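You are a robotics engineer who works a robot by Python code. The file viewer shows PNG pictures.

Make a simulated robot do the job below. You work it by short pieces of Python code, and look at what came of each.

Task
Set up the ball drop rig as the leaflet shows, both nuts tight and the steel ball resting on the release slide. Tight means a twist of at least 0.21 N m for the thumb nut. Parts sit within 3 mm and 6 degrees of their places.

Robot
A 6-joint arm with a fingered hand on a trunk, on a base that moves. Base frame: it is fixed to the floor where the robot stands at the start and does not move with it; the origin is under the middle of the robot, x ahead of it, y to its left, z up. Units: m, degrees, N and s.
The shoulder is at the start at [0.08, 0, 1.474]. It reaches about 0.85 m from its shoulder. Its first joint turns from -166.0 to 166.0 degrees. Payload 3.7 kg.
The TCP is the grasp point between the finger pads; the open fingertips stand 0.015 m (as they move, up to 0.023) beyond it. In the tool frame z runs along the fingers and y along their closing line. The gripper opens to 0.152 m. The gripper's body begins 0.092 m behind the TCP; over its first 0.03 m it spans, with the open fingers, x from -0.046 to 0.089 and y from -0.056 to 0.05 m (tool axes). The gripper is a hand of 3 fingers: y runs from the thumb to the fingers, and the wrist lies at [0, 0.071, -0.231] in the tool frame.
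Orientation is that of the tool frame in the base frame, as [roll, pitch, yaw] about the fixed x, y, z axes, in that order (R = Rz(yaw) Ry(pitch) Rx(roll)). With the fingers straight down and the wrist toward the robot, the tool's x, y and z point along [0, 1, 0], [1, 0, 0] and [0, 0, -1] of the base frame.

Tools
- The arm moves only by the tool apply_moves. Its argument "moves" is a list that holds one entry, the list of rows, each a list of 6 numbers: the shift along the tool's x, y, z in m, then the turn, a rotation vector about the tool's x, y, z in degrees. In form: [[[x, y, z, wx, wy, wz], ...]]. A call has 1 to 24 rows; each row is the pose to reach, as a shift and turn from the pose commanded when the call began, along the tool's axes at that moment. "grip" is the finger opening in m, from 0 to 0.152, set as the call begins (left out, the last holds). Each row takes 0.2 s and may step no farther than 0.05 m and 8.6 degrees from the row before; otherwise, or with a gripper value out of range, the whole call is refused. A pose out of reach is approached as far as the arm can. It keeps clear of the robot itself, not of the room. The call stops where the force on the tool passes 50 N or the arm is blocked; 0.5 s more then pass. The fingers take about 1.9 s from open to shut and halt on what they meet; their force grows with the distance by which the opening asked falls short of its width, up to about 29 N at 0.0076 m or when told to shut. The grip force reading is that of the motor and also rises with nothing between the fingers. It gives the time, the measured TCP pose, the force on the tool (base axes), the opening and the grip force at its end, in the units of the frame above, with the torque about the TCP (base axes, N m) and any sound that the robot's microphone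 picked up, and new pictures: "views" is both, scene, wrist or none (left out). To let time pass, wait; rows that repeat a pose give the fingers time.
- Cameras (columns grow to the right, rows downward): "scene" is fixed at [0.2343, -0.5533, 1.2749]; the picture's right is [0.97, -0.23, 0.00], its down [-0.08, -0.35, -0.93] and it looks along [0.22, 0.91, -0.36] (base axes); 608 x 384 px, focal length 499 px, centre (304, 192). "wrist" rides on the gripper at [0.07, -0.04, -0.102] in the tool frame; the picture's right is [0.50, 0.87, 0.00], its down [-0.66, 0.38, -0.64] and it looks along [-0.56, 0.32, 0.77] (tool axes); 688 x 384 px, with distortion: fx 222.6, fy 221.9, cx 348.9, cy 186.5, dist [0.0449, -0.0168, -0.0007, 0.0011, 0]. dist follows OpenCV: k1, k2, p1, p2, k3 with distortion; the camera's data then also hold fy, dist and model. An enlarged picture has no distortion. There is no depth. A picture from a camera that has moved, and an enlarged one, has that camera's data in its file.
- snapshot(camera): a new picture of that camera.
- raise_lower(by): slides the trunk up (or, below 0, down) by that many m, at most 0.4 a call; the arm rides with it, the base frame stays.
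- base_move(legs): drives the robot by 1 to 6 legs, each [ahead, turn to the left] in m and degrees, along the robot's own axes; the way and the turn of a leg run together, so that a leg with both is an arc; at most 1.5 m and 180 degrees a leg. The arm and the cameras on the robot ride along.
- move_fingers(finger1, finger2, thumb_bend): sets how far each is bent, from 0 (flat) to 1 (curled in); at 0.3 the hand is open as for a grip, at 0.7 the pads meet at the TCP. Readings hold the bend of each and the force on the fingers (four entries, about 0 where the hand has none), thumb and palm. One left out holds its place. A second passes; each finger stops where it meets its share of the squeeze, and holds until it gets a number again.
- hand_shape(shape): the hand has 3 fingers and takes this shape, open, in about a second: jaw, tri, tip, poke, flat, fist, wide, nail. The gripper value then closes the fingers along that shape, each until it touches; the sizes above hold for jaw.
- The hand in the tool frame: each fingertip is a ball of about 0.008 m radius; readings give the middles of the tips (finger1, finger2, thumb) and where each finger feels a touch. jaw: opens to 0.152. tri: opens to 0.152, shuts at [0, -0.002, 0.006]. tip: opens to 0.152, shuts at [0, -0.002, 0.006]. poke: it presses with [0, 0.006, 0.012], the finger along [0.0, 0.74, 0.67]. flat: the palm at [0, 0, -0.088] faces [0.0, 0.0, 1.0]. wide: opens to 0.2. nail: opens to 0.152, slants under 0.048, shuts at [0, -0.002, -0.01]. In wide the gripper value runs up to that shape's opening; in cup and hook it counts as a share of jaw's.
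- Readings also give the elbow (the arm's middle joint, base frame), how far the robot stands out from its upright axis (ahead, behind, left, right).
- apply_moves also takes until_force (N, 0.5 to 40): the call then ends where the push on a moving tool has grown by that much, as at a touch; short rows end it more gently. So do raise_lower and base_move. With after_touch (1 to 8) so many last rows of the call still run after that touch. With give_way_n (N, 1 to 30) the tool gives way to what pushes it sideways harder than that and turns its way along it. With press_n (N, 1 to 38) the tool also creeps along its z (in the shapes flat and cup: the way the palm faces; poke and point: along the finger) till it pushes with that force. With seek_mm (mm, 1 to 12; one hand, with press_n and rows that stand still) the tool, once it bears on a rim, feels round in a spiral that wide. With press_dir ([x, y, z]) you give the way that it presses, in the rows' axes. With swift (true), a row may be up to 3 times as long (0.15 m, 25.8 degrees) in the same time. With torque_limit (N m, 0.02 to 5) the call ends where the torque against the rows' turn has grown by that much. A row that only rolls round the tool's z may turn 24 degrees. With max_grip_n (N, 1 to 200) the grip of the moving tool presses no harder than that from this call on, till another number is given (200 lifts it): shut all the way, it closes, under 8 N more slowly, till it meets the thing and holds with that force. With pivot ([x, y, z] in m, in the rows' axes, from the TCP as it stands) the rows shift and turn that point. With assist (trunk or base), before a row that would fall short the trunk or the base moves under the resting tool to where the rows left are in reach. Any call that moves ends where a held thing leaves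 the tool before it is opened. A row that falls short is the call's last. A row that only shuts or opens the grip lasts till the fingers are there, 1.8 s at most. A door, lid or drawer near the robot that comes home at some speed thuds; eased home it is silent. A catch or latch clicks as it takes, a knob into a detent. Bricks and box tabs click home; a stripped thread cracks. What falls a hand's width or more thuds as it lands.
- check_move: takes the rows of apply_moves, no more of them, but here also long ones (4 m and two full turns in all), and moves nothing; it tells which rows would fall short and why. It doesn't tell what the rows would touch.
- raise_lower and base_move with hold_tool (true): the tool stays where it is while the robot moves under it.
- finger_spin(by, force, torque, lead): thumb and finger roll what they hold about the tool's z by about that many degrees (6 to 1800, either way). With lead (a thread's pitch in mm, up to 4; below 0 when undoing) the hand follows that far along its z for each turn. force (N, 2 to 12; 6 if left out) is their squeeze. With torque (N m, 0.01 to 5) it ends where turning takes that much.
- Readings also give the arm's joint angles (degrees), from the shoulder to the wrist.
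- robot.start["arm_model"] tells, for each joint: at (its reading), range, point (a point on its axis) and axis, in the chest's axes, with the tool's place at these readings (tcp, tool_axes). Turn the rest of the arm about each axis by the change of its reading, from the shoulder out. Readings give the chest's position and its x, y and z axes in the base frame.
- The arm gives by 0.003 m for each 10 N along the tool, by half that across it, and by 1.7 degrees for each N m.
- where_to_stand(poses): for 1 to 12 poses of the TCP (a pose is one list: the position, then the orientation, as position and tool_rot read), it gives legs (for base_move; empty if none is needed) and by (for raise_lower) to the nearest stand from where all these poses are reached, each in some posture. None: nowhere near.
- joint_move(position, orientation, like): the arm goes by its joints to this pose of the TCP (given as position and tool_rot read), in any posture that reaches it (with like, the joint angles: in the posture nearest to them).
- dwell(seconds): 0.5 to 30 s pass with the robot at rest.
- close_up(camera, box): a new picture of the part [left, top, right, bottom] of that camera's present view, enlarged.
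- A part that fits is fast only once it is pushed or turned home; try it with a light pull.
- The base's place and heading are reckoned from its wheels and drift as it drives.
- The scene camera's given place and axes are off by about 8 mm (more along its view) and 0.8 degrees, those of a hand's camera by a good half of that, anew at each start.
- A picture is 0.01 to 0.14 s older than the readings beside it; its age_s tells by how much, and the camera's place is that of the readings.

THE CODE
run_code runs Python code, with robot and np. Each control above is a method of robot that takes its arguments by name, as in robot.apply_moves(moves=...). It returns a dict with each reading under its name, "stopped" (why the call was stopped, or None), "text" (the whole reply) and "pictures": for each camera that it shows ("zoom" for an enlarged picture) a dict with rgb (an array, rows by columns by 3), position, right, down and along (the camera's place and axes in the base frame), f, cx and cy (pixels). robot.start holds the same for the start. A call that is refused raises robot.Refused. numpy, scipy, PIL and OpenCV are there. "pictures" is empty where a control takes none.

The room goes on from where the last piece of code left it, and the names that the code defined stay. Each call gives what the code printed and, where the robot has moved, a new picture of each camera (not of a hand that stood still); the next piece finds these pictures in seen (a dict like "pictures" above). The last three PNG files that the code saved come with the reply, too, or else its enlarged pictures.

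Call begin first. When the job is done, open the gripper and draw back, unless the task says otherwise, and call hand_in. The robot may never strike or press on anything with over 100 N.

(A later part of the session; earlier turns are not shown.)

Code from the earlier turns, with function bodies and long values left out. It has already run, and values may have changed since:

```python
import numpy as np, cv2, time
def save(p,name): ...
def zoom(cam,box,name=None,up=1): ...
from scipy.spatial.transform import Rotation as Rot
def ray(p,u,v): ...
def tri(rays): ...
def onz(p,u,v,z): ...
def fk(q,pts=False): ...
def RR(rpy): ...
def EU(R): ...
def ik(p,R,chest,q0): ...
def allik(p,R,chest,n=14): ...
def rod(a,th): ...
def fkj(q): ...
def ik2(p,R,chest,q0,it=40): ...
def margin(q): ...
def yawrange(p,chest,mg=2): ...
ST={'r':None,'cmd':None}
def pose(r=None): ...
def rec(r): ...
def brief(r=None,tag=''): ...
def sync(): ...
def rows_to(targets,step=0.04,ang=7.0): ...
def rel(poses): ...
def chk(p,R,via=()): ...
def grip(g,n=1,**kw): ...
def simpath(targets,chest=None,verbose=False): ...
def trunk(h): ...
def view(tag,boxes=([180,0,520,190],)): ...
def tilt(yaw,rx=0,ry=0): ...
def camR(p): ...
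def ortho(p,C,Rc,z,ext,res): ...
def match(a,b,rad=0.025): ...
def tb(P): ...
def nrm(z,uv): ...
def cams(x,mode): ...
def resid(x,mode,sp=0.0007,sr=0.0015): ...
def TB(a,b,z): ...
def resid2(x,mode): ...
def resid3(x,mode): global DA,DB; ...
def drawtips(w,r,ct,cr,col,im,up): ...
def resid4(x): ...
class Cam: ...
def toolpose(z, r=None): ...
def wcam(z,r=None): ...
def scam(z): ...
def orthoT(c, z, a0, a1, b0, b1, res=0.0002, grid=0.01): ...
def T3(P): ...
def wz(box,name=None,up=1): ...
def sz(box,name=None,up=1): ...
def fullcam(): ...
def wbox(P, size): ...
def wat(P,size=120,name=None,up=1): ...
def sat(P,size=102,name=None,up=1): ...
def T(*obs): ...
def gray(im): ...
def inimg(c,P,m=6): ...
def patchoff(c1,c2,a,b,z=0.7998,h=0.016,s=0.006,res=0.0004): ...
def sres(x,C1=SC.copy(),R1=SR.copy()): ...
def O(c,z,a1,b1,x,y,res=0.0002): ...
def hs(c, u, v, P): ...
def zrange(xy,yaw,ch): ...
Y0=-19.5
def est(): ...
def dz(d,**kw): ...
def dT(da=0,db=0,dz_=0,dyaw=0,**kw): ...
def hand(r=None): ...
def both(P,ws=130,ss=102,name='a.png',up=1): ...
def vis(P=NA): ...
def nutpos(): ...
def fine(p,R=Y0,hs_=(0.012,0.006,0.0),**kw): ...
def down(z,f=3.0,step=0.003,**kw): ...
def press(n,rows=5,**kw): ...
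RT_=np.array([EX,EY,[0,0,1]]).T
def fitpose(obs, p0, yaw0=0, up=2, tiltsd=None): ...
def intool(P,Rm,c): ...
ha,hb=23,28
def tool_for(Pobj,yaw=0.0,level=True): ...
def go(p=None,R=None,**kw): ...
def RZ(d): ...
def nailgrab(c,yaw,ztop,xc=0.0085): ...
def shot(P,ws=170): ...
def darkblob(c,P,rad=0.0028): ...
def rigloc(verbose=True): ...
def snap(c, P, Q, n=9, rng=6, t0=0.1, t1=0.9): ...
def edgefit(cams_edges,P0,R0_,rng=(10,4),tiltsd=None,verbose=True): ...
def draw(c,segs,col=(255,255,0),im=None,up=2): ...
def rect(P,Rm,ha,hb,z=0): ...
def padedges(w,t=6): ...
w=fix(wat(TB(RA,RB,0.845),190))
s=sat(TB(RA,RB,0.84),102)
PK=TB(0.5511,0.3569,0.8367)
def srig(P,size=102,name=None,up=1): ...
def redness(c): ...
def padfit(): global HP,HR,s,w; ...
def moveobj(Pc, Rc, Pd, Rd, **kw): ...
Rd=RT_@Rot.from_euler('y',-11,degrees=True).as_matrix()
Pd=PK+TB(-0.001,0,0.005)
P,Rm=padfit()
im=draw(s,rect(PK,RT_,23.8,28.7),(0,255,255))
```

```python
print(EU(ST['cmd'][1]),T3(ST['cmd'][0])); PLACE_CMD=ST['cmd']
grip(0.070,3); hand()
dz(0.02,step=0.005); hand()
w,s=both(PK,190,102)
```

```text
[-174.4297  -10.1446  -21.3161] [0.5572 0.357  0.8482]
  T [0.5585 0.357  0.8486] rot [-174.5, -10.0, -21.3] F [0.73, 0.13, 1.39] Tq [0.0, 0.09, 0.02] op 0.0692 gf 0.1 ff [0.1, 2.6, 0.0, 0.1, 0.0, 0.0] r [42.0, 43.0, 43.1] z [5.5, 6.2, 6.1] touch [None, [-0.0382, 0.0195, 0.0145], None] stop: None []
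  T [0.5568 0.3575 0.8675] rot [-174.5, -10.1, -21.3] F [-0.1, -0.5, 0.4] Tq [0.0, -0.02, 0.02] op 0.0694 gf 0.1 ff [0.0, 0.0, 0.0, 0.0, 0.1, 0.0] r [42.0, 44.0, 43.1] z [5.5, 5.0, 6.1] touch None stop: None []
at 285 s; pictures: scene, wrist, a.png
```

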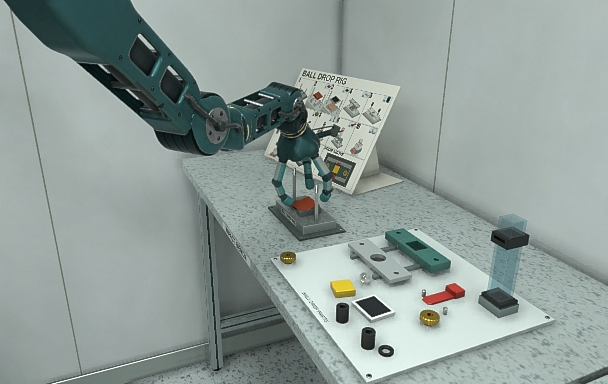

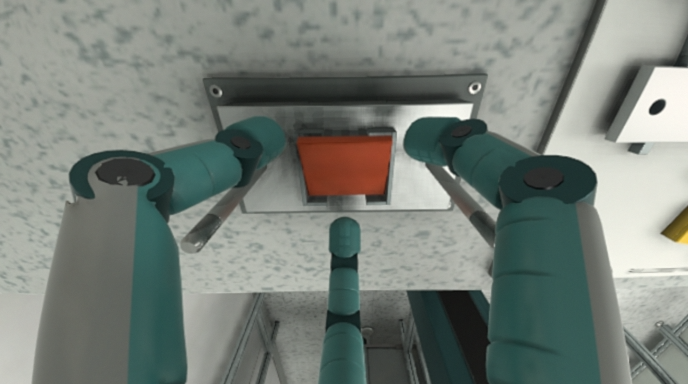

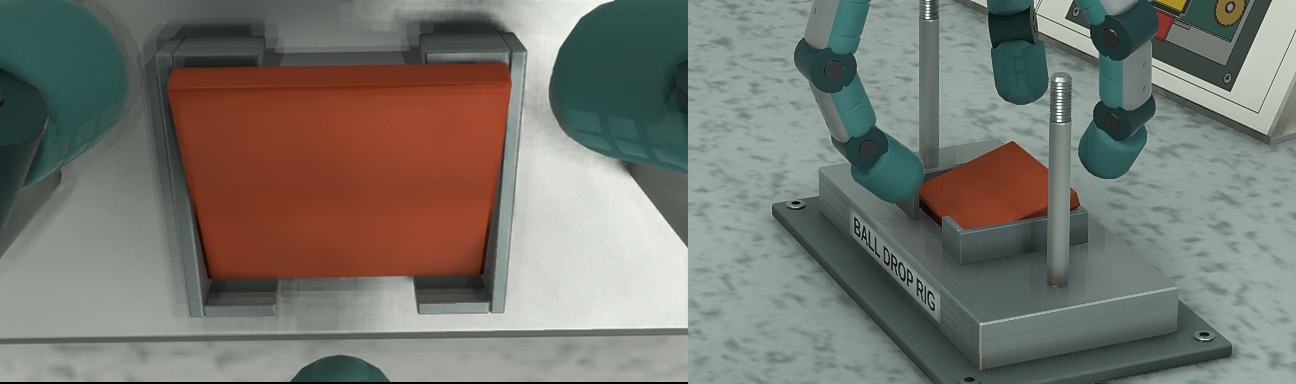

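```python
go(TB(0.56,0.357,0.885),Y0,step=0.01,ang=3)
trunk(1.31)
grip(0.012,3,max_grip_n=8)
r=rec(robot.move_fingers(finger2=0.42)); hand(); print(r['fingertips'],r['bend'])
print(simpath([(TB(0.586,0.357,0.885),Y0),(TB(0.586,0.357,0.85),Y0)]))
fine(TB(0.5855,0.357,0.865),Y0,step=0.01); hand()
w,s=both(PK+TB(0.02,0,0.005),190,102)
```

```text
trunk [-0.0, 0.0011, 1.3109] None moved [ 0.     -0.0004 -0.0014]
  T [0.56   0.3566 0.8832] rot [-179.9, 0.0, -19.3] F [-0.16, -0.04, -0.03] Tq [0.0, 0.0, 0.02] op 0.0093 gf 0.0 ff [0.0, 0.0, 0.0, 0.1, 0.1, 0.0] r [14.0, 25.3, 13.6] z [6.1, 7.3, 6.3] touch None stop: None []
[[0.0116, 0.0078, 0.0061], [-0.0217, 0.0131, 0.0073], [-0.0002, -0.0136, 0.0063]] [0.67, 0.61, 0.66]
(-99, (array([0.511, 0.458, 0.85 ]), array([-44.,  63.,   0.,  12.,  26., -41., 138.])), array([-44.,  63.,   0.,  12.,  26., -41., 138.]))
  fine off [-0.2 -0.8  1. ] [ 0.04  0.01 -0.17]
  T [0.5855 0.356  0.8637] rot [-180.0, 0.1, -19.3] F [0.3, -0.2, 0.0] Tq [0.0, 0.04, -0.02] op 0.0094 gf 0.0 ff [0.1, 0.1, 0.0, 0.0, 0.0, 0.0] r [14.0, 60.8, 13.6] z [6.1, 5.8, 6.3] touch None stop: None []
at 294 s; pictures: scene, wrist, a.png
```

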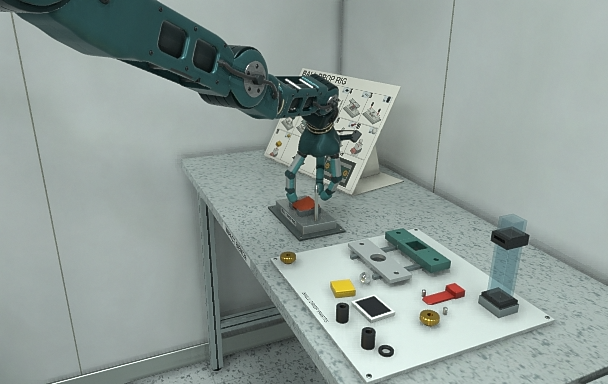

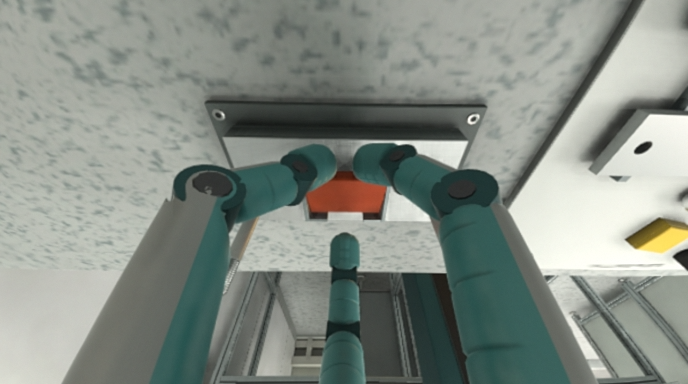

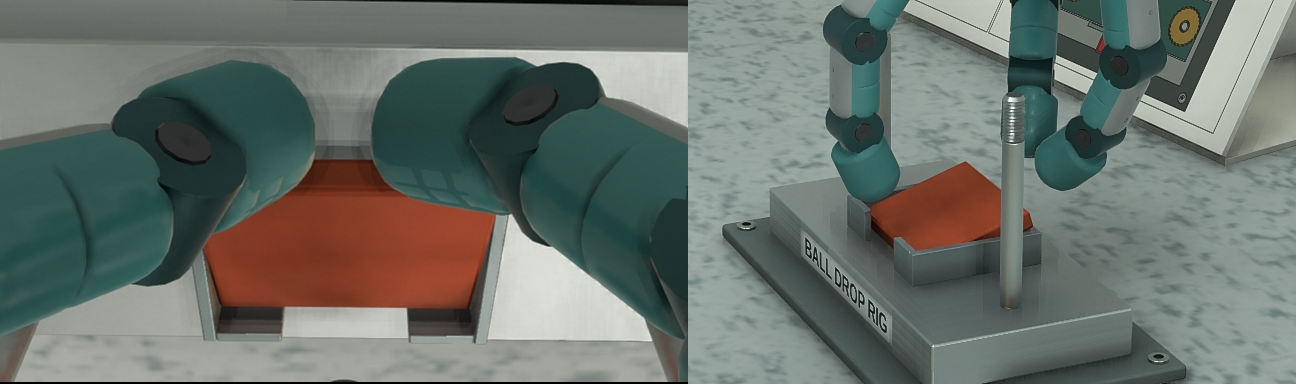

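```python
go(TB(0.580,0.357,0.865),Y0,step=0.005)
c=ST['cmd']; trunk(1.29); ST['cmd']=c
r=down(0.8535,f=1.5,step=0.002); hand()
c=ST['cmd']
r=dT(-0.006,0,0,step=0.001,until_force=3); hand()
w,s=both(PK+TB(0.01,0,0.005),190,102)
```

```text
trunk [-0.0008, -0.0006, 1.2904] None moved [-0.0002  0.0004  0.0003]
  T [0.5789 0.3572 0.8531] rot [-180.0, 0.2, -19.3] F [0.6, 0.2, 0.7] Tq [0.02, 0.01, -0.01] op 0.0094 gf 0.1 ff [0.0, 0.0, 0.0, 0.1, 0.0, 0.1] r [14.0, 60.8, 13.6] z [6.1, 5.8, 6.3] touch None stop: None []
  T [0.5729 0.3569 0.8534] rot [-180.0, 0.1, -19.3] F [0.3, -0.2, 0.5] Tq [-0.01, 0.04, -0.04] op 0.0094 gf 0.1 ff [0.1, 0.1, 0.0, 0.0, 0.1, 0.0] r [14.0, 60.8, 13.6] z [6.1, 5.8, 6.3] touch None stop: None []
at 299 s; pictures: scene, wrist, a.png
```

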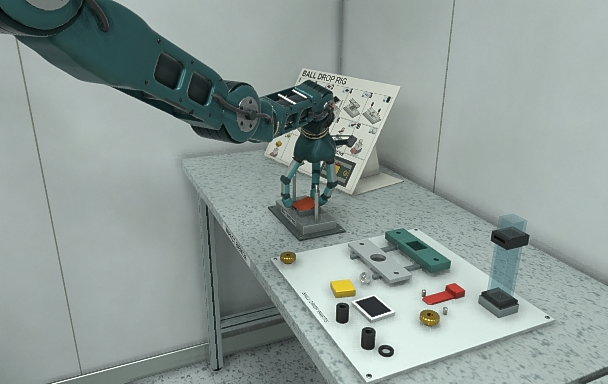

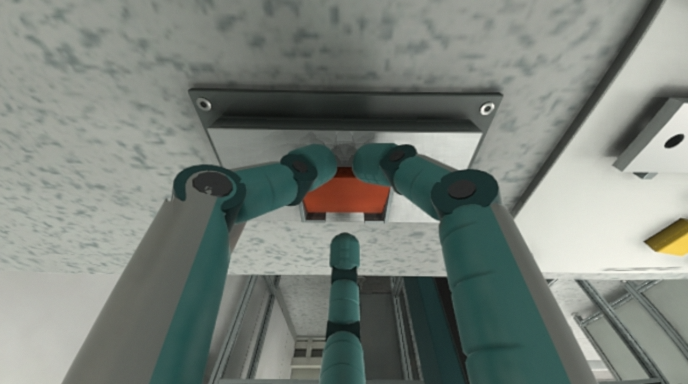

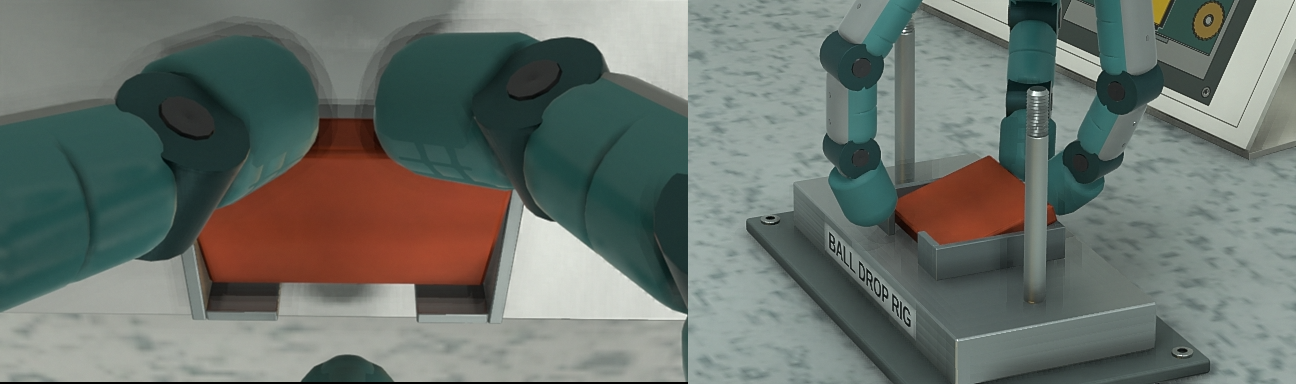

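```python
r=dT(-0.0035,0,0,step=0.0007,until_force=3); hand()
w,s=both(PK+TB(0.0,0,0.0),190,102)
```

```text
T [0.57   0.3561 0.8533] rot [-180.0, 0.1, -19.3] F [0.8, 0.7, 0.9] Tq [0.04, -0.01, 0.02] op 0.0092 gf 0.0 ff [0.1, 0.0, 0.0, 0.0, 0.2, 0.0] r [14.0, 60.8, 13.6] z [6.1, 5.8, 6.3] touch None stop: None []
at 300 s; pictures: scene, wrist, a.png
```

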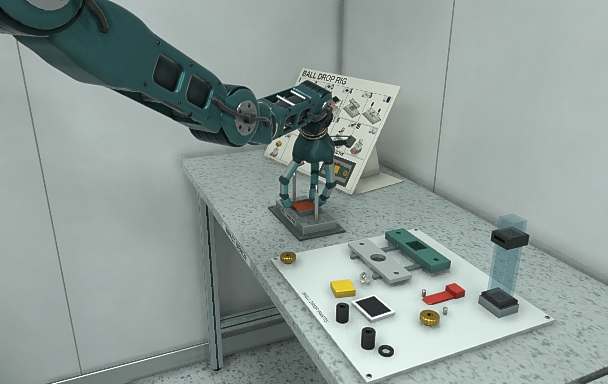

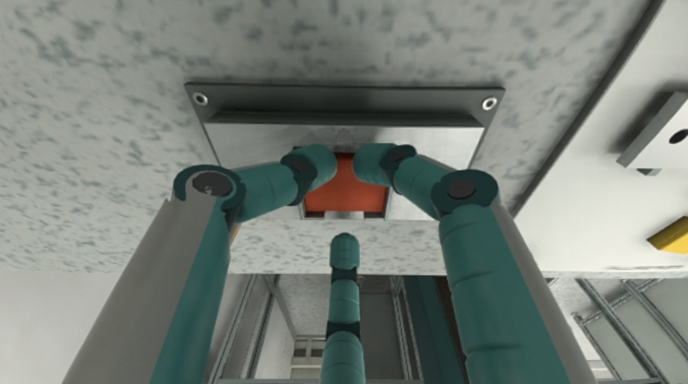

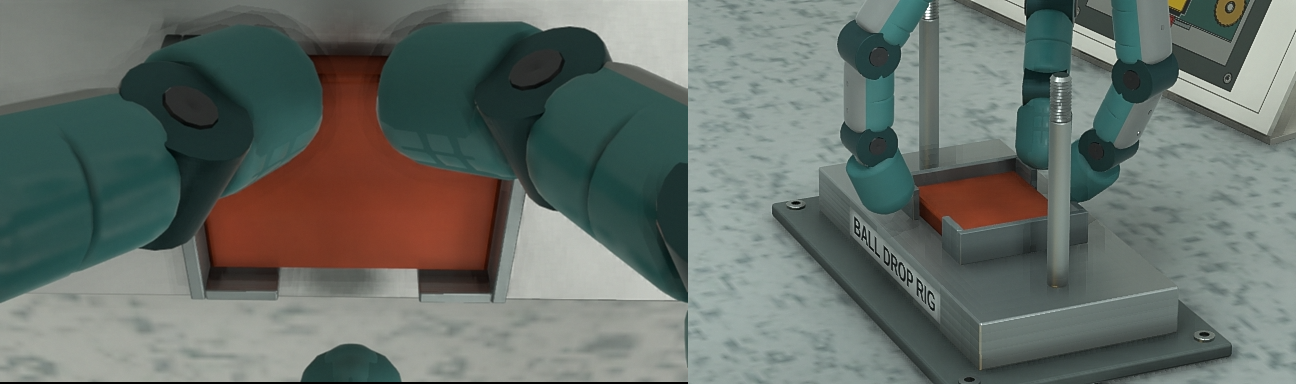

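```python
dz(0.03,step=0.01); rec(robot.hand_shape(shape='jaw')) if False else None
go(TB(0.555,0.357,0.94),Y0,step=0.02,grip=0.04)
w,s=both(PK,150,102,'b.png')
trunk(1.36)
go(TB(0.48,0.15,0.94),Y0); trunk(1.40)
SA=TB(0.4402,-0.0292,0.8385)
print(simpath([(SA+[0,0,0.09],Y0),(SA,Y0)]))
go(SA+[0,0,0.08],Y0); fine(SA+[0,0,0.03]); hand()
w,s=both(SA,115,102)
save(orthoT(w,0.8385,0.42,0.46,-0.05,-0.01,0.0001,0.005),'c.png')
```

```text
trunk [-0.0002, -0.001, 1.3586] None moved [-0.0003 -0.0004 -0.0015]
trunk [-0.0001, 0.0005, 1.399] None moved [0.0014 0.0018 0.0007]
(np.float64(13.8), (array([0.438, 0.052, 0.928]), array([   3.,    9.,    0.,  109.,   39., -101.,  120.])), array([  3.,   6.,   0.,  93.,  38., -86., 109.]))
  fine off [ 0.2 -1.  -0.6] [0.42 0.33 0.18]
  T [ 0.4398 -0.0279  0.8689] rot [179.9, -0.2, -19.3] F [0.4, -0.2, -0.3] Tq [-0.01, -0.01, 0.02] op 0.0411 gf 0.1 ff [0.0, 0.1, 0.1, 0.0, 0.1, 0.0] r [27.9, 28.1, 28.1] z [6.2, 6.3, 5.1] touch None stop: None []
at 311 s; pictures: scene, wrist, b.png, a.png, c.png
```

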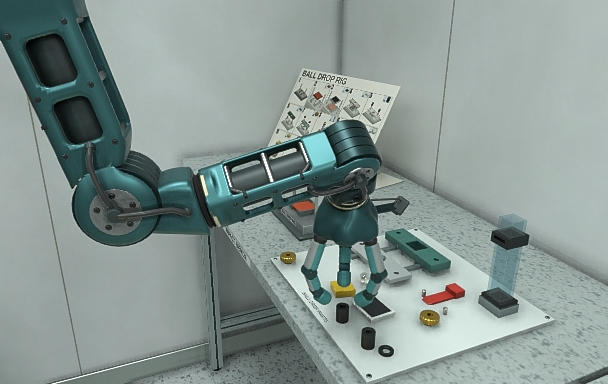

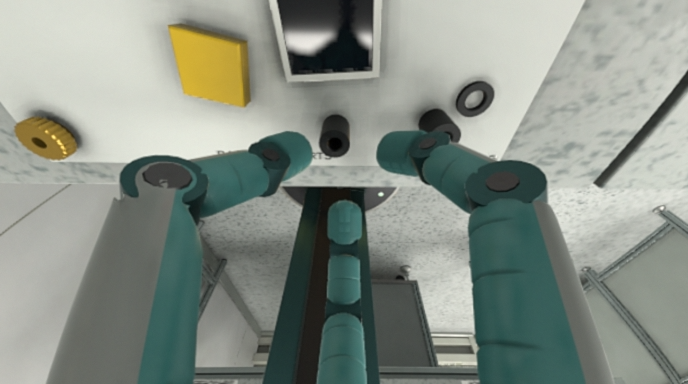

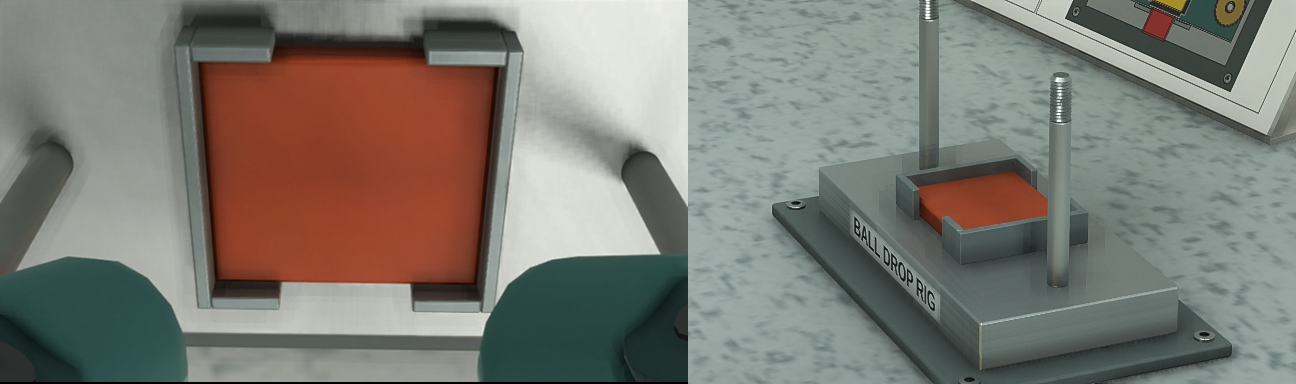

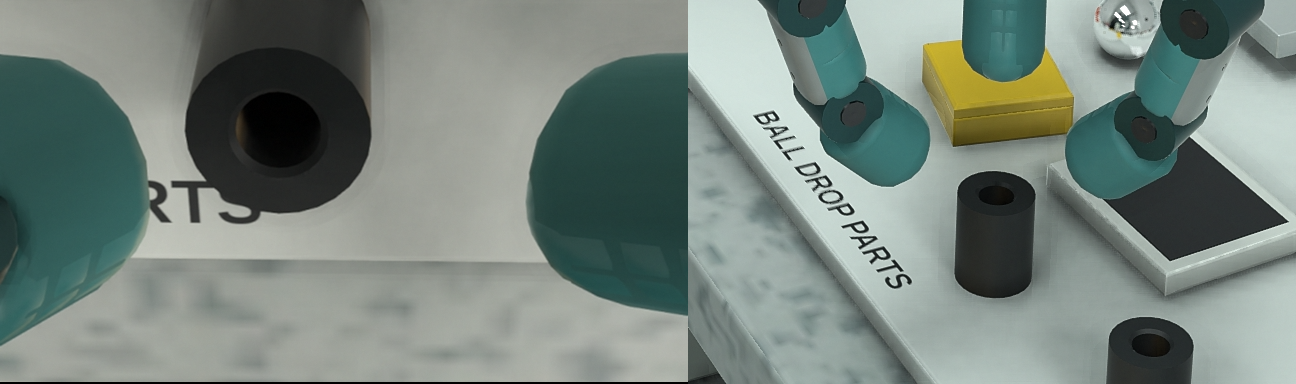

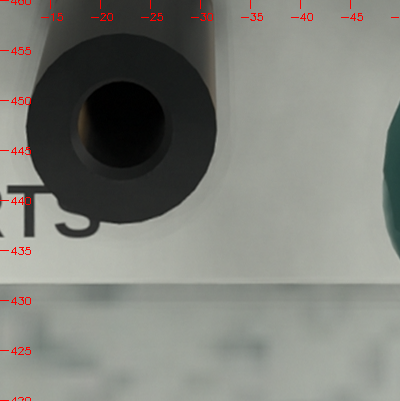

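```python
X_,e=T((w,279,134),(s,996-688,193)); print(X_,e); SA=TB(*X_)
print('spB',T3(s.onz(1150-688,341,SA[2])))
go(SA+[0,0,0.03]); r=down(SA[2]-0.001,f=2,step=0.004); hand()
r=grip(0.0,3,max_grip_n=6); r=rec(robot.dwell(seconds=1)); hand()
w,s=both(SA,115,102)
```

```text
[ 0.4442 -0.0219  0.8331] [0.01 0.01]
spB [ 0.4488 -0.0902  0.8331]
  T [ 0.4443 -0.0211  0.8325] rot [179.9, -0.2, -19.3] F [-0.6, 0.0, 0.0] Tq [0.03, 0.02, 0.0] op 0.0411 gf 0.0 ff [0.0, 0.0, 0.0, 0.1, 0.1, 0.0] r [27.9, 28.1, 28.1] z [6.2, 6.3, 5.1] touch None stop: None []
  T [ 0.4443 -0.0211  0.8326] rot [179.9, -0.2, -19.3] F [-0.11, 0.04, -0.09] Tq [-0.01, -0.01, -0.01] op 0.0159 gf 4.7 ff [3.4, 4.2, 0.1, 0.0, 3.7, 0.0] r [15.7, 16.5, 17.0] z [6.0, 5.9, 6.6] touch [[0.0085, 0.0049, 0.0062], [-0.0093, 0.0048, 0.0059], [-0.0014, -0.0101, 0.0063]] stop: None []
at 316 s; pictures: scene, wrist, a.png
```

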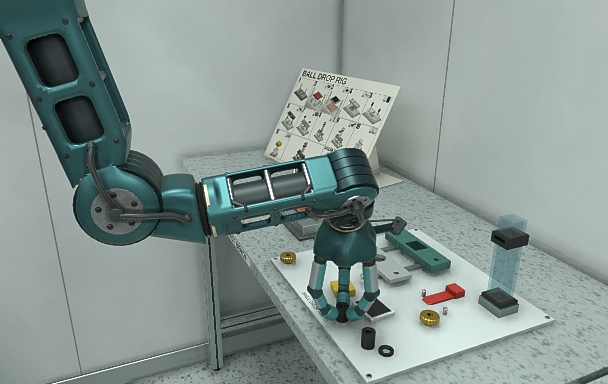

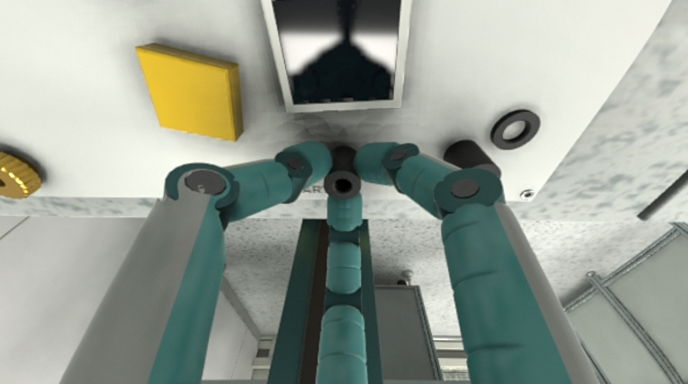

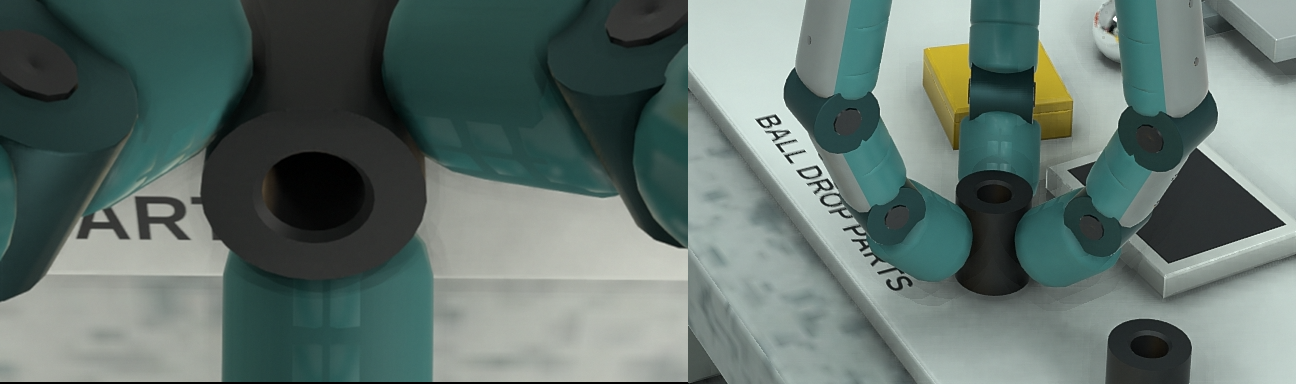

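```python
z0=ST['cmd'][0][2]
dz(0.02,step=0.005)
go(TB(0.44,0.09,z0+0.02),step=0.012); go(TB(0.475,0.135,z0+0.02),step=0.012)
r=down(z0-0.0015,f=1.5,step=0.002); hand()
grip(0.04,2); dz(0.05,step=0.015)
SA=TB(0.475,0.135,0.8331)
fine(TB(0.51,0.01,0.875),grip=0.08)
w,s=both(TB(0.495,0.01,0.815),260,128)
save(orthoT(w,0.8147,0.465,0.535,-0.06,0.02,0.0001,0.005),'b.png')
save(orthoT(w,0.8197,0.45,0.52,0.015,0.085,0.0001,0.005),'c.png')
```

```text
T [0.4741 0.1349 0.8313] rot [179.9, -0.2, -19.3] F [-0.2, 0.5, 0.8] Tq [-0.02, 0.0, -0.01] op 0.0167 gf 5.6 ff [4.2, 5.4, 0.1, 0.0, 4.7, 0.1] r [15.2, 16.5, 17.0] z [5.6, 5.9, 6.6] touch [[0.0088, 0.0044, 0.0059], [-0.0087, 0.0034, 0.006], [-0.0016, -0.0109, 0.0062]] stop: None []
  fine off [-1.3  0.2 -0.6] [-0.18 -0.12  0.16]
at 330 s; pictures: scene, wrist, a.png, b.png, c.png
```

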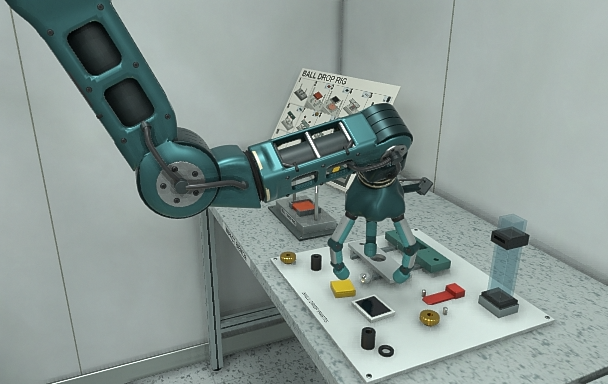

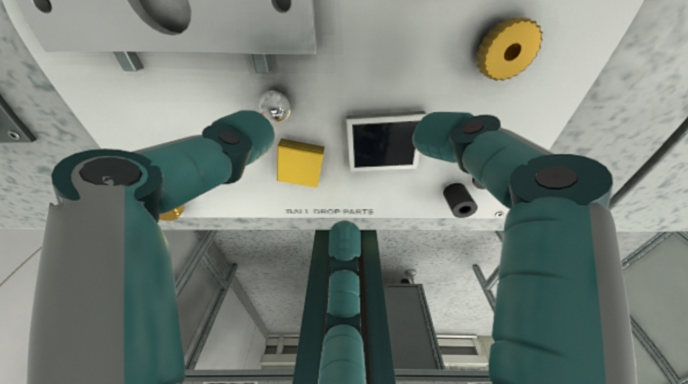

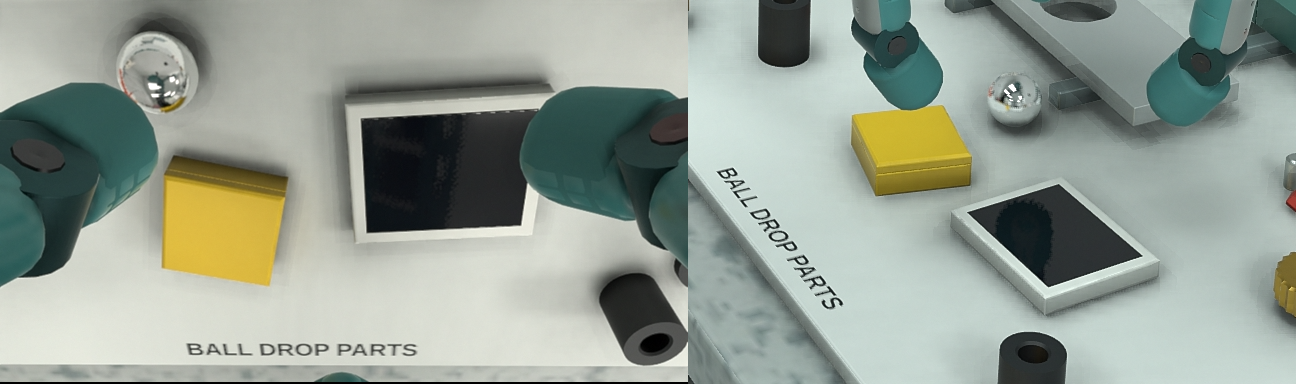

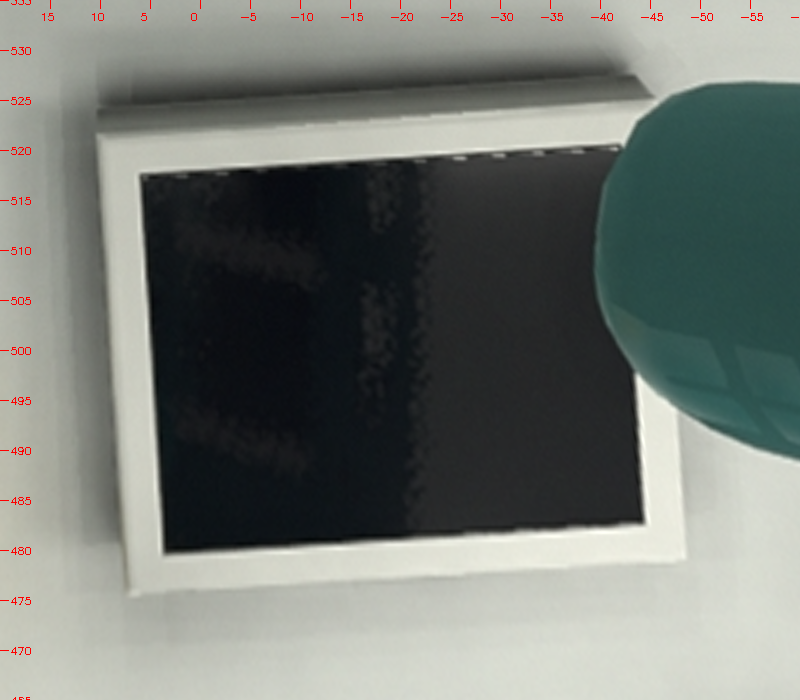

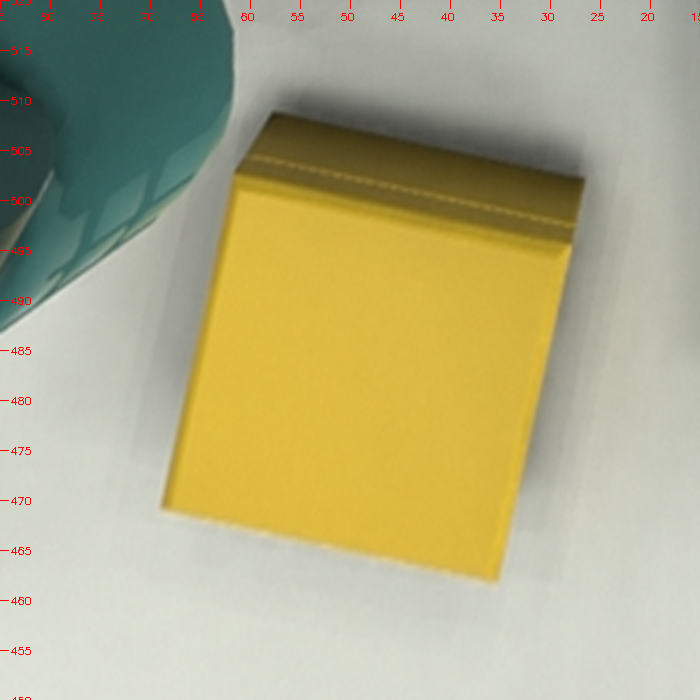

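```python
ph=nailgrab((0.5004,-0.0192),3.6,0.8148,xc=0.008)
w,s=both(TB(0.5004,-0.0192,0.814),200,102)
```

```text
fine off [-0.1  1.4  0.8] [-0.06 -0.13 -0.33]
  T [ 0.5098 -0.0194  0.8375] rot [180.0, -0.1, -15.8] F [0.1, 0.3, 0.3] Tq [-0.01, -0.02, 0.01] op 0.0516 gf 0.0 ff [0.1, 0.0, 0.0, 0.0, 0.0, 0.0] r [34.0, 34.5, 35.0] z [6.2, 5.3, 7.2] touch None stop: None []
  [go] stopped in row 11: the force on the tool changed by as much as was asked; the commanded pose now lies on the row's line, as far along as the tool got []
  T [ 0.5084 -0.0196  0.8294] rot [180.0, -0.1, -15.8] F [0.4, 0.6, 0.9] Tq [-0.05, 0.05, -0.01] op 0.0516 gf 0.0 ff [0.0, 0.6, 0.0, 0.0, 0.1, 0.1] r [34.0, 34.5, 35.0] z [6.2, 5.3, 7.2] touch [None, [-0.0267, 0.0155, 0.0124], None] stop: stopped in row 11: the force on the tool changed by as much as was asked; the commanded pose now lies on the row's line, as far along as the tool got []
  T [ 0.5106 -0.0191  0.828 ] rot [180.0, -0.1, -15.8] F [-0.3, -0.12, 1.74] Tq [-0.03, 0.02, 0.0] op 0.0545 gf 0.1 ff [0.5, 1.7, 0.0, 0.0, 0.2, 0.0] r [34.0, 34.5, 34.8] z [6.2, 5.3, 6.1] touch [[0.0264, 0.0164, 0.0126], [-0.0271, 0.016, 0.0122], None] stop: None []
at 339 s; pictures: scene, wrist, a.png
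```

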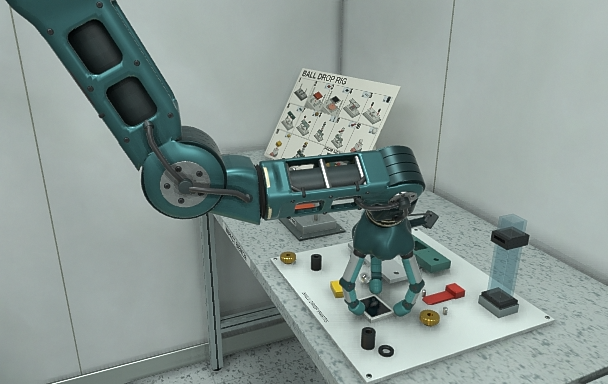

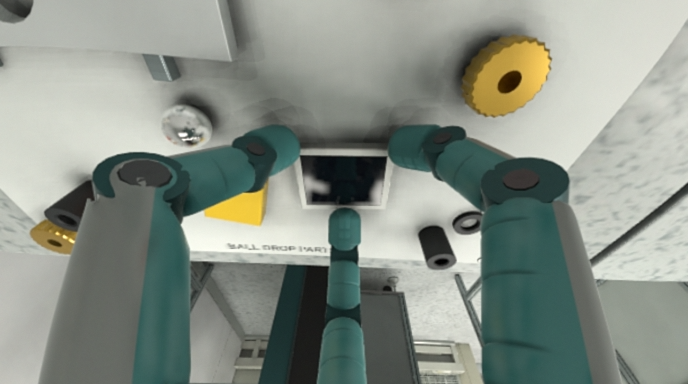

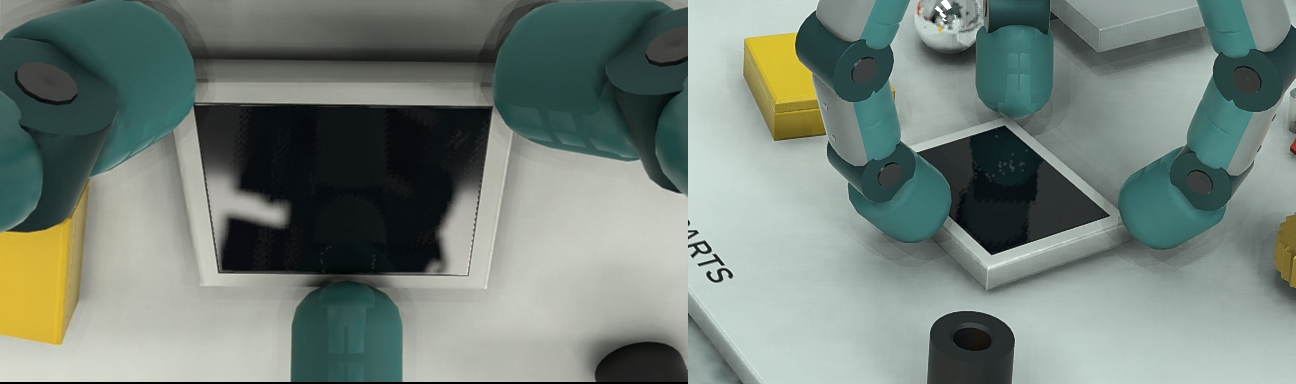

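```python
r=press(4.5); hand()
r=press(4.5,rows=6,grip=0.0,max_grip_n=5); hand()
r=rec(robot.dwell(seconds=0.5)); hand()
go(np.r_[ST['cmd'][0][:2],0.833],step=0.0015); hand()
w,s=both(TB(0.5004,-0.0192,0.818),200,102)
```

```text
T [ 0.5107 -0.019   0.8277] rot [-179.9, -0.1, -15.8] F [-0.2, -0.26, 4.28] Tq [-0.03, 0.05, 0.01] op 0.0525 gf 0.2 ff [0.5, 2.9, 0.0, 0.1, 1.3, 0.0] r [34.0, 34.8, 34.8] z [6.2, 5.6, 6.1] touch [[0.0256, 0.0169, 0.0118], [-0.0277, 0.0158, 0.0118], [-0.0024, -0.0314, 0.0119]] stop: None []
  T [ 0.5105 -0.0193  0.8285] rot [180.0, -0.2, -15.8] F [-1.04, -0.39, 5.1] Tq [-0.03, 0.03, 0.01] op 0.0501 gf 4.8 ff [4.0, 5.8, 0.0, 0.0, 2.5, 0.1] r [31.8, 31.5, 30.7] z [4.5, 6.0, 4.7] touch [[0.0265, 0.0172, 0.0133], [-0.0273, 0.0163, 0.0135], [-0.0022, -0.0317, 0.0135]] stop: None []
  T [ 0.5105 -0.0193  0.8285] rot [180.0, -0.2, -15.8] F [-0.27, -0.04, 4.46] Tq [-0.05, 0.01, 0.01] op 0.0501 gf 5.4 ff [4.0, 5.7, 0.1, 0.0, 2.7, 0.0] r [31.8, 31.5, 30.7] z [4.5, 6.0, 4.7] touch [[0.0258, 0.0154, 0.0136], [-0.0268, 0.0165, 0.0137], [-0.002, -0.0311, 0.014]] stop: None []
  T [ 0.5079 -0.0195  0.8312] rot [180.0, -0.1, -15.8] F [0.1, -0.2, -0.5] Tq [0.0, 0.01, -0.01] op 0.0495 gf 4.5 ff [3.0, 3.8, 0.1, 0.1, 2.3, 0.0] r [32.6, 31.5, 31.1] z [5.9, 6.0, 4.8] touch [[0.0261, 0.0162, 0.0149], [-0.0275, 0.0158, 0.0148], [-0.0017, -0.0322, 0.0146]] stop: None []
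at 343 s; pictures: scene, wrist, a.png
```

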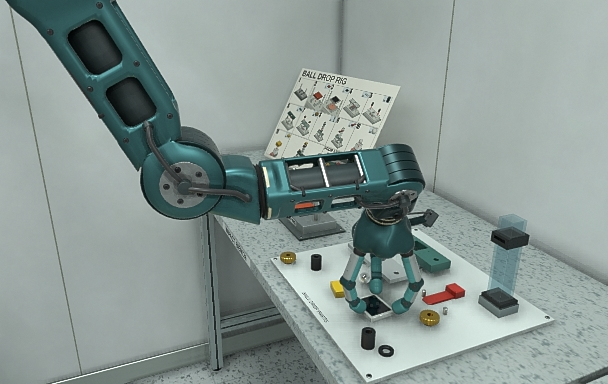

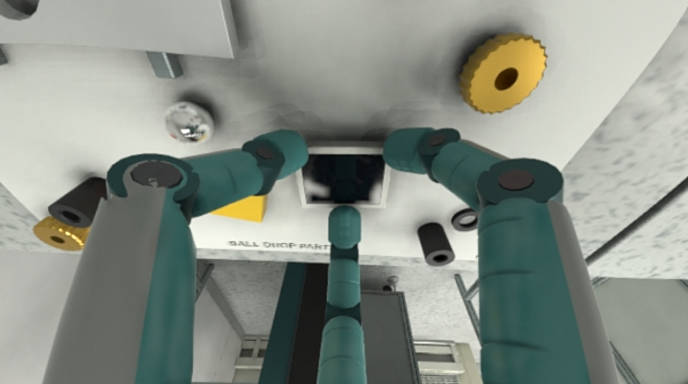

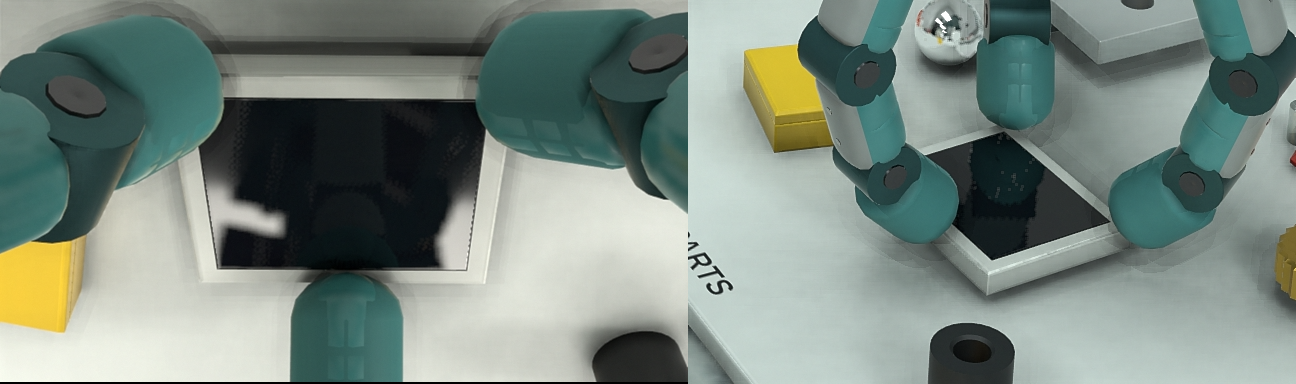

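```python
dz(0.0128,step=0.002); zc=ST['cmd'][0][2]
go(TB(0.490,-0.012,zc),Y0,step=0.005); go(TB(0.490,0.0482,zc),Y0,step=0.005); hand()
r=down(zc-0.006,f=1.2,step=0.001); hand()
grip(0.082,2); hand()
dz(0.02,step=0.01)
w,s=both(TB(0.482,0.048,0.826),220,110)
save(orthoT(w,0.8267,0.44,0.52,0.0,0.1,0.0001,0.005),'b.png')
```

```text
T [0.4904 0.0465 0.8458] rot [179.9, -0.3, -19.0] F [0.6, -0.7, 0.5] Tq [0.01, -0.02, 0.02] op 0.0496 gf 4.8 ff [2.8, 3.8, 0.1, 0.1, 2.4, 0.1] r [32.6, 31.5, 31.1] z [5.9, 6.0, 4.8] touch [[0.0264, 0.0158, 0.0148], [-0.0267, 0.0152, 0.0154], [-0.002, -0.0323, 0.0144]] stop: None []
  [go] stopped in row 5: the force on the tool changed by as much as was asked; the commanded pose now lies on the row's line, as far along as the tool got []
  T [0.4916 0.0479 0.8421] rot [179.9, -0.3, -19.0] F [0.7, 0.8, 0.2] Tq [-0.02, -0.04, -0.02] op 0.0496 gf 5.2 ff [3.0, 3.7, 0.0, 0.0, 2.3, 0.0] r [32.6, 31.5, 31.1] z [5.9, 6.0, 4.8] touch [[0.0264, 0.0152, 0.0148], [-0.0273, 0.0153, 0.015], [-0.0017, -0.032, 0.0144]] stop: stopped in row 5: the force on the tool changed by as much as was asked; the commanded pose now lies on the row's line, as far along as the tool got []
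  T [0.4915 0.0479 0.8419] rot [179.9, -0.2, -19.0] F [-0.08, 0.02, 0.06] Tq [0.03, -0.02, -0.03] op 0.0814 gf 0.0 ff [0.1, 0.0, 0.0, 0.0, 0.0, 0.1] r [48.5, 50.1, 49.4] z [6.3, 5.6, 5.6] touch None stop: None []
at 352 s; pictures: scene, wrist, a.png, b.png
```

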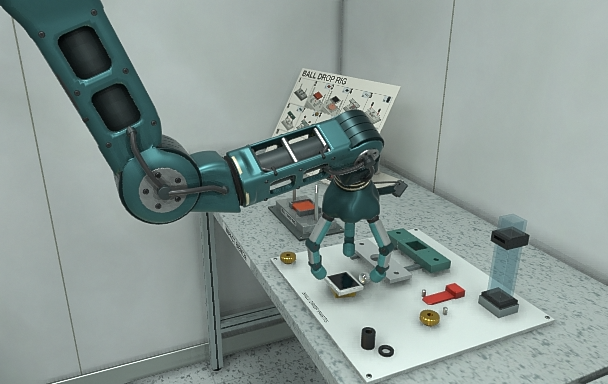

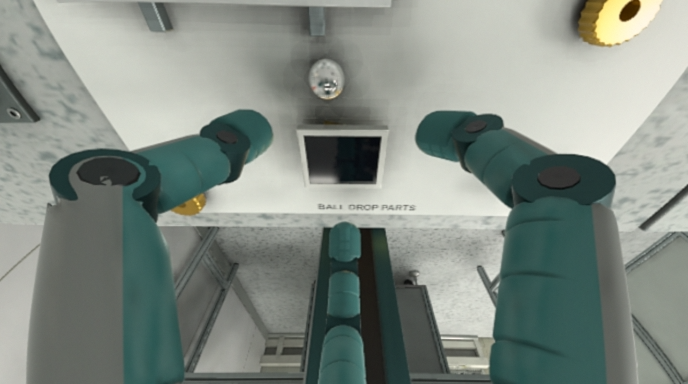

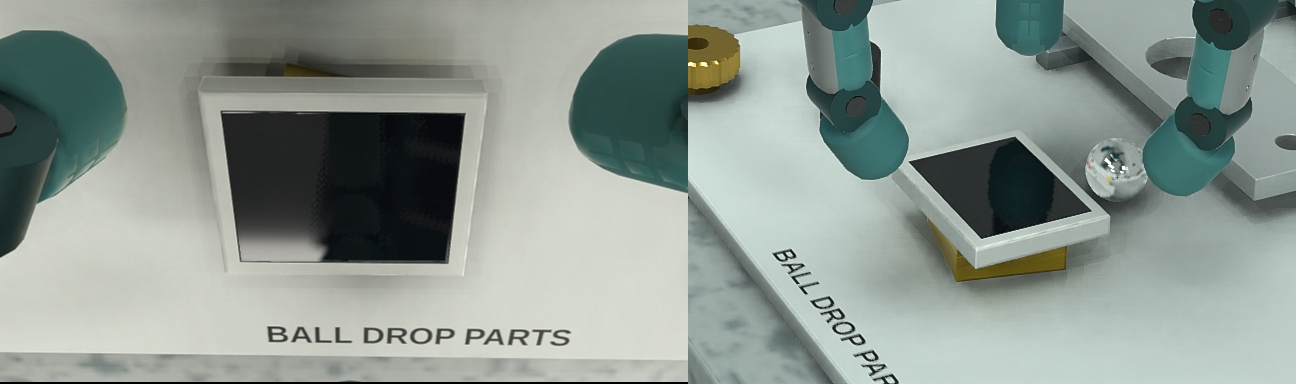

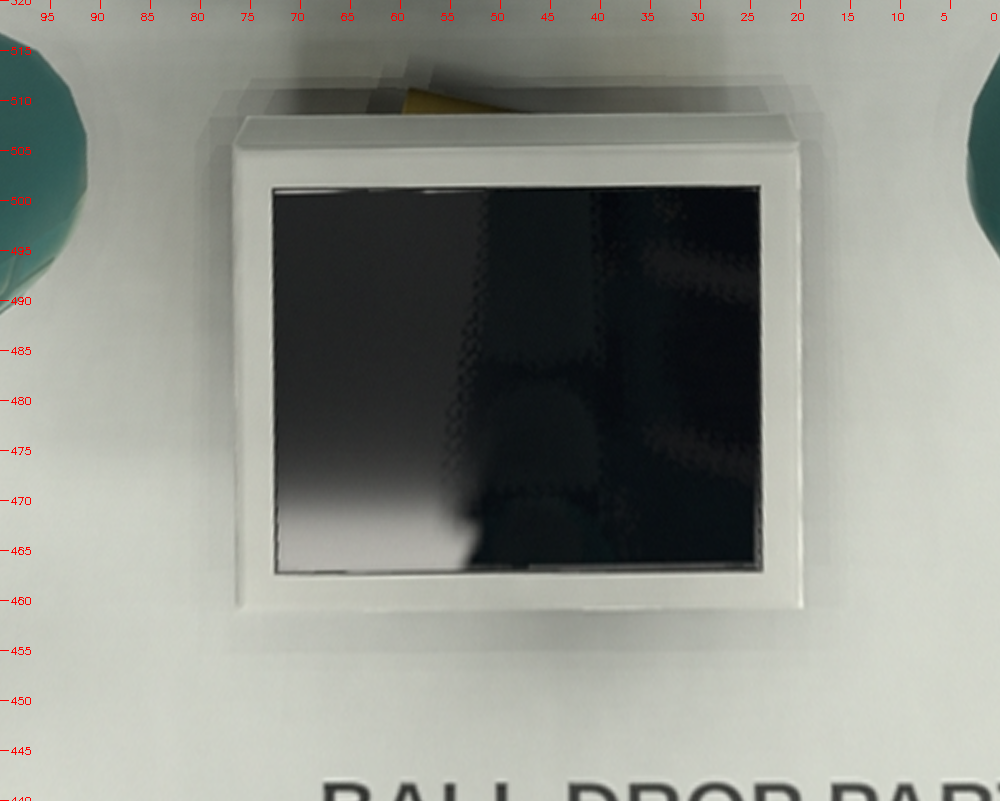

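```python
fine(TB(0.4892,0.0482,0.8322),Y0+0.3,step=0.006); hand()
r=grip(0.0,3,max_grip_n=5); r=rec(robot.dwell(seconds=1.5)); hand()
r=grip(0.0,3,max_grip_n=8); hand()
dz(0.004,step=0.002); hand()
r=rec(robot.dwell(seconds=8)); hand()
P_=TB(0.4825,0.0482,0.8315)
w,s=both(P_,170,102)
ga,gb=19,24
def glassedges(c,t0=0.05,t1=0.95): return [(c,(-ga,gb,0),(-ga,-gb,0),t0,t1),(c,(-ga,gb,0),(ga,gb,0),t0,t1),(c,(-ga,-gb,0),(ga,-gb,0),t0,t1),(c,(ga,gb,0),(ga,-gb,0),t0,t1)]
P,Rm=edgefit(glassedges(w)+glassedges(s),P_,RT_,rng=(12,6,3)); HP,HR=intool(P,Rm,w); print(HP)
save(draw(w,rect(P,Rm,ga,gb)+rect(P,Rm,ha,hb)+rect(P,Rm,ha,hb,-7)),'b.png');save(draw(s,rect(P,Rm,ga,gb)+rect(P,Rm,ha,hb)+rect(P,Rm,ha,hb,-7)),'c.png')
```

```text
fine off [ 0.5 -1.8  0.3] [-0.12 -0.13  0.04]
  T [0.4908 0.0495 0.8314] rot [179.9, 0.4, -19.3] F [0.5, 0.4, 0.4] Tq [0.01, 0.01, 0.0] op 0.0814 gf 0.0 ff [0.1, 0.0, 0.0, 0.0, 0.0, 0.0] r [48.5, 50.1, 49.4] z [6.3, 5.6, 5.6] touch None stop: None []
  T [0.4908 0.0494 0.8316] rot [180.0, 0.2, -19.1] F [-0.14, -0.12, 0.26] Tq [-0.01, 0.01, -0.01] op 0.0521 gf 4.7 ff [4.0, 4.3, 0.0, 0.0, 1.4, 0.1] r [34.3, 34.4, 31.8] z [6.5, 6.4, 5.4] touch [[0.0249, 0.018, 0.0073], [-0.0227, 0.0155, 0.0068], [0.0001, -0.0253, 0.0045]] stop: None []
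  T [0.4909 0.0494 0.8315] rot [180.0, 0.2, -19.1] F [-0.1, -0.21, 0.09] Tq [-0.02, -0.01, -0.04] op 0.0512 gf 8.1 ff [6.1, 6.8, 0.0, 0.0, 3.0, 0.0] r [34.1, 33.4, 31.8] z [5.2, 5.8, 5.4] touch [[0.0239, 0.0183, 0.0056], [-0.0237, 0.0165, 0.0062], [0.0009, -0.0243, 0.0052]] stop: None []
  T [0.4889 0.0488 0.8353] rot [180.0, 0.2, -19.1] F [0.6, 0.3, -1.2] Tq [-0.03, 0.0, -0.02] op 0.0507 gf 7.7 ff [6.9, 7.6, 0.0, 0.0, 3.2, 0.0] r [34.1, 33.4, 31.8] z [5.2, 5.8, 5.4] touch [[0.0223, 0.0176, 0.0049], [-0.0239, 0.0156, 0.0062], [0.0009, -0.0239, 0.0051]] stop: None []
  T [0.4889 0.0488 0.8352] rot [180.0, 0.2, -19.1] F [-0.02, 0.03, -0.18] Tq [0.03, 0.03, -0.01] op 0.0519 gf 8.0 ff [7.4, 8.1, 0.1, 0.0, 2.1, 0.0] r [34.1, 33.4, 31.8] z [5.2, 5.8, 5.4] touch [[0.0227, 0.0184, 0.0053], [-0.0235, 0.0151, 0.0059], [0.0008, -0.0235, 0.0051]] stop: None []
  edgefit [0.4824 0.0484 0.8313] rot [-0.27  4.35  0.6 ] res med/max 0.25 0.92
[-0.0055  0.0035  0.0034]
at 369 s; pictures: scene, wrist, a.png, b.png, c.png
```

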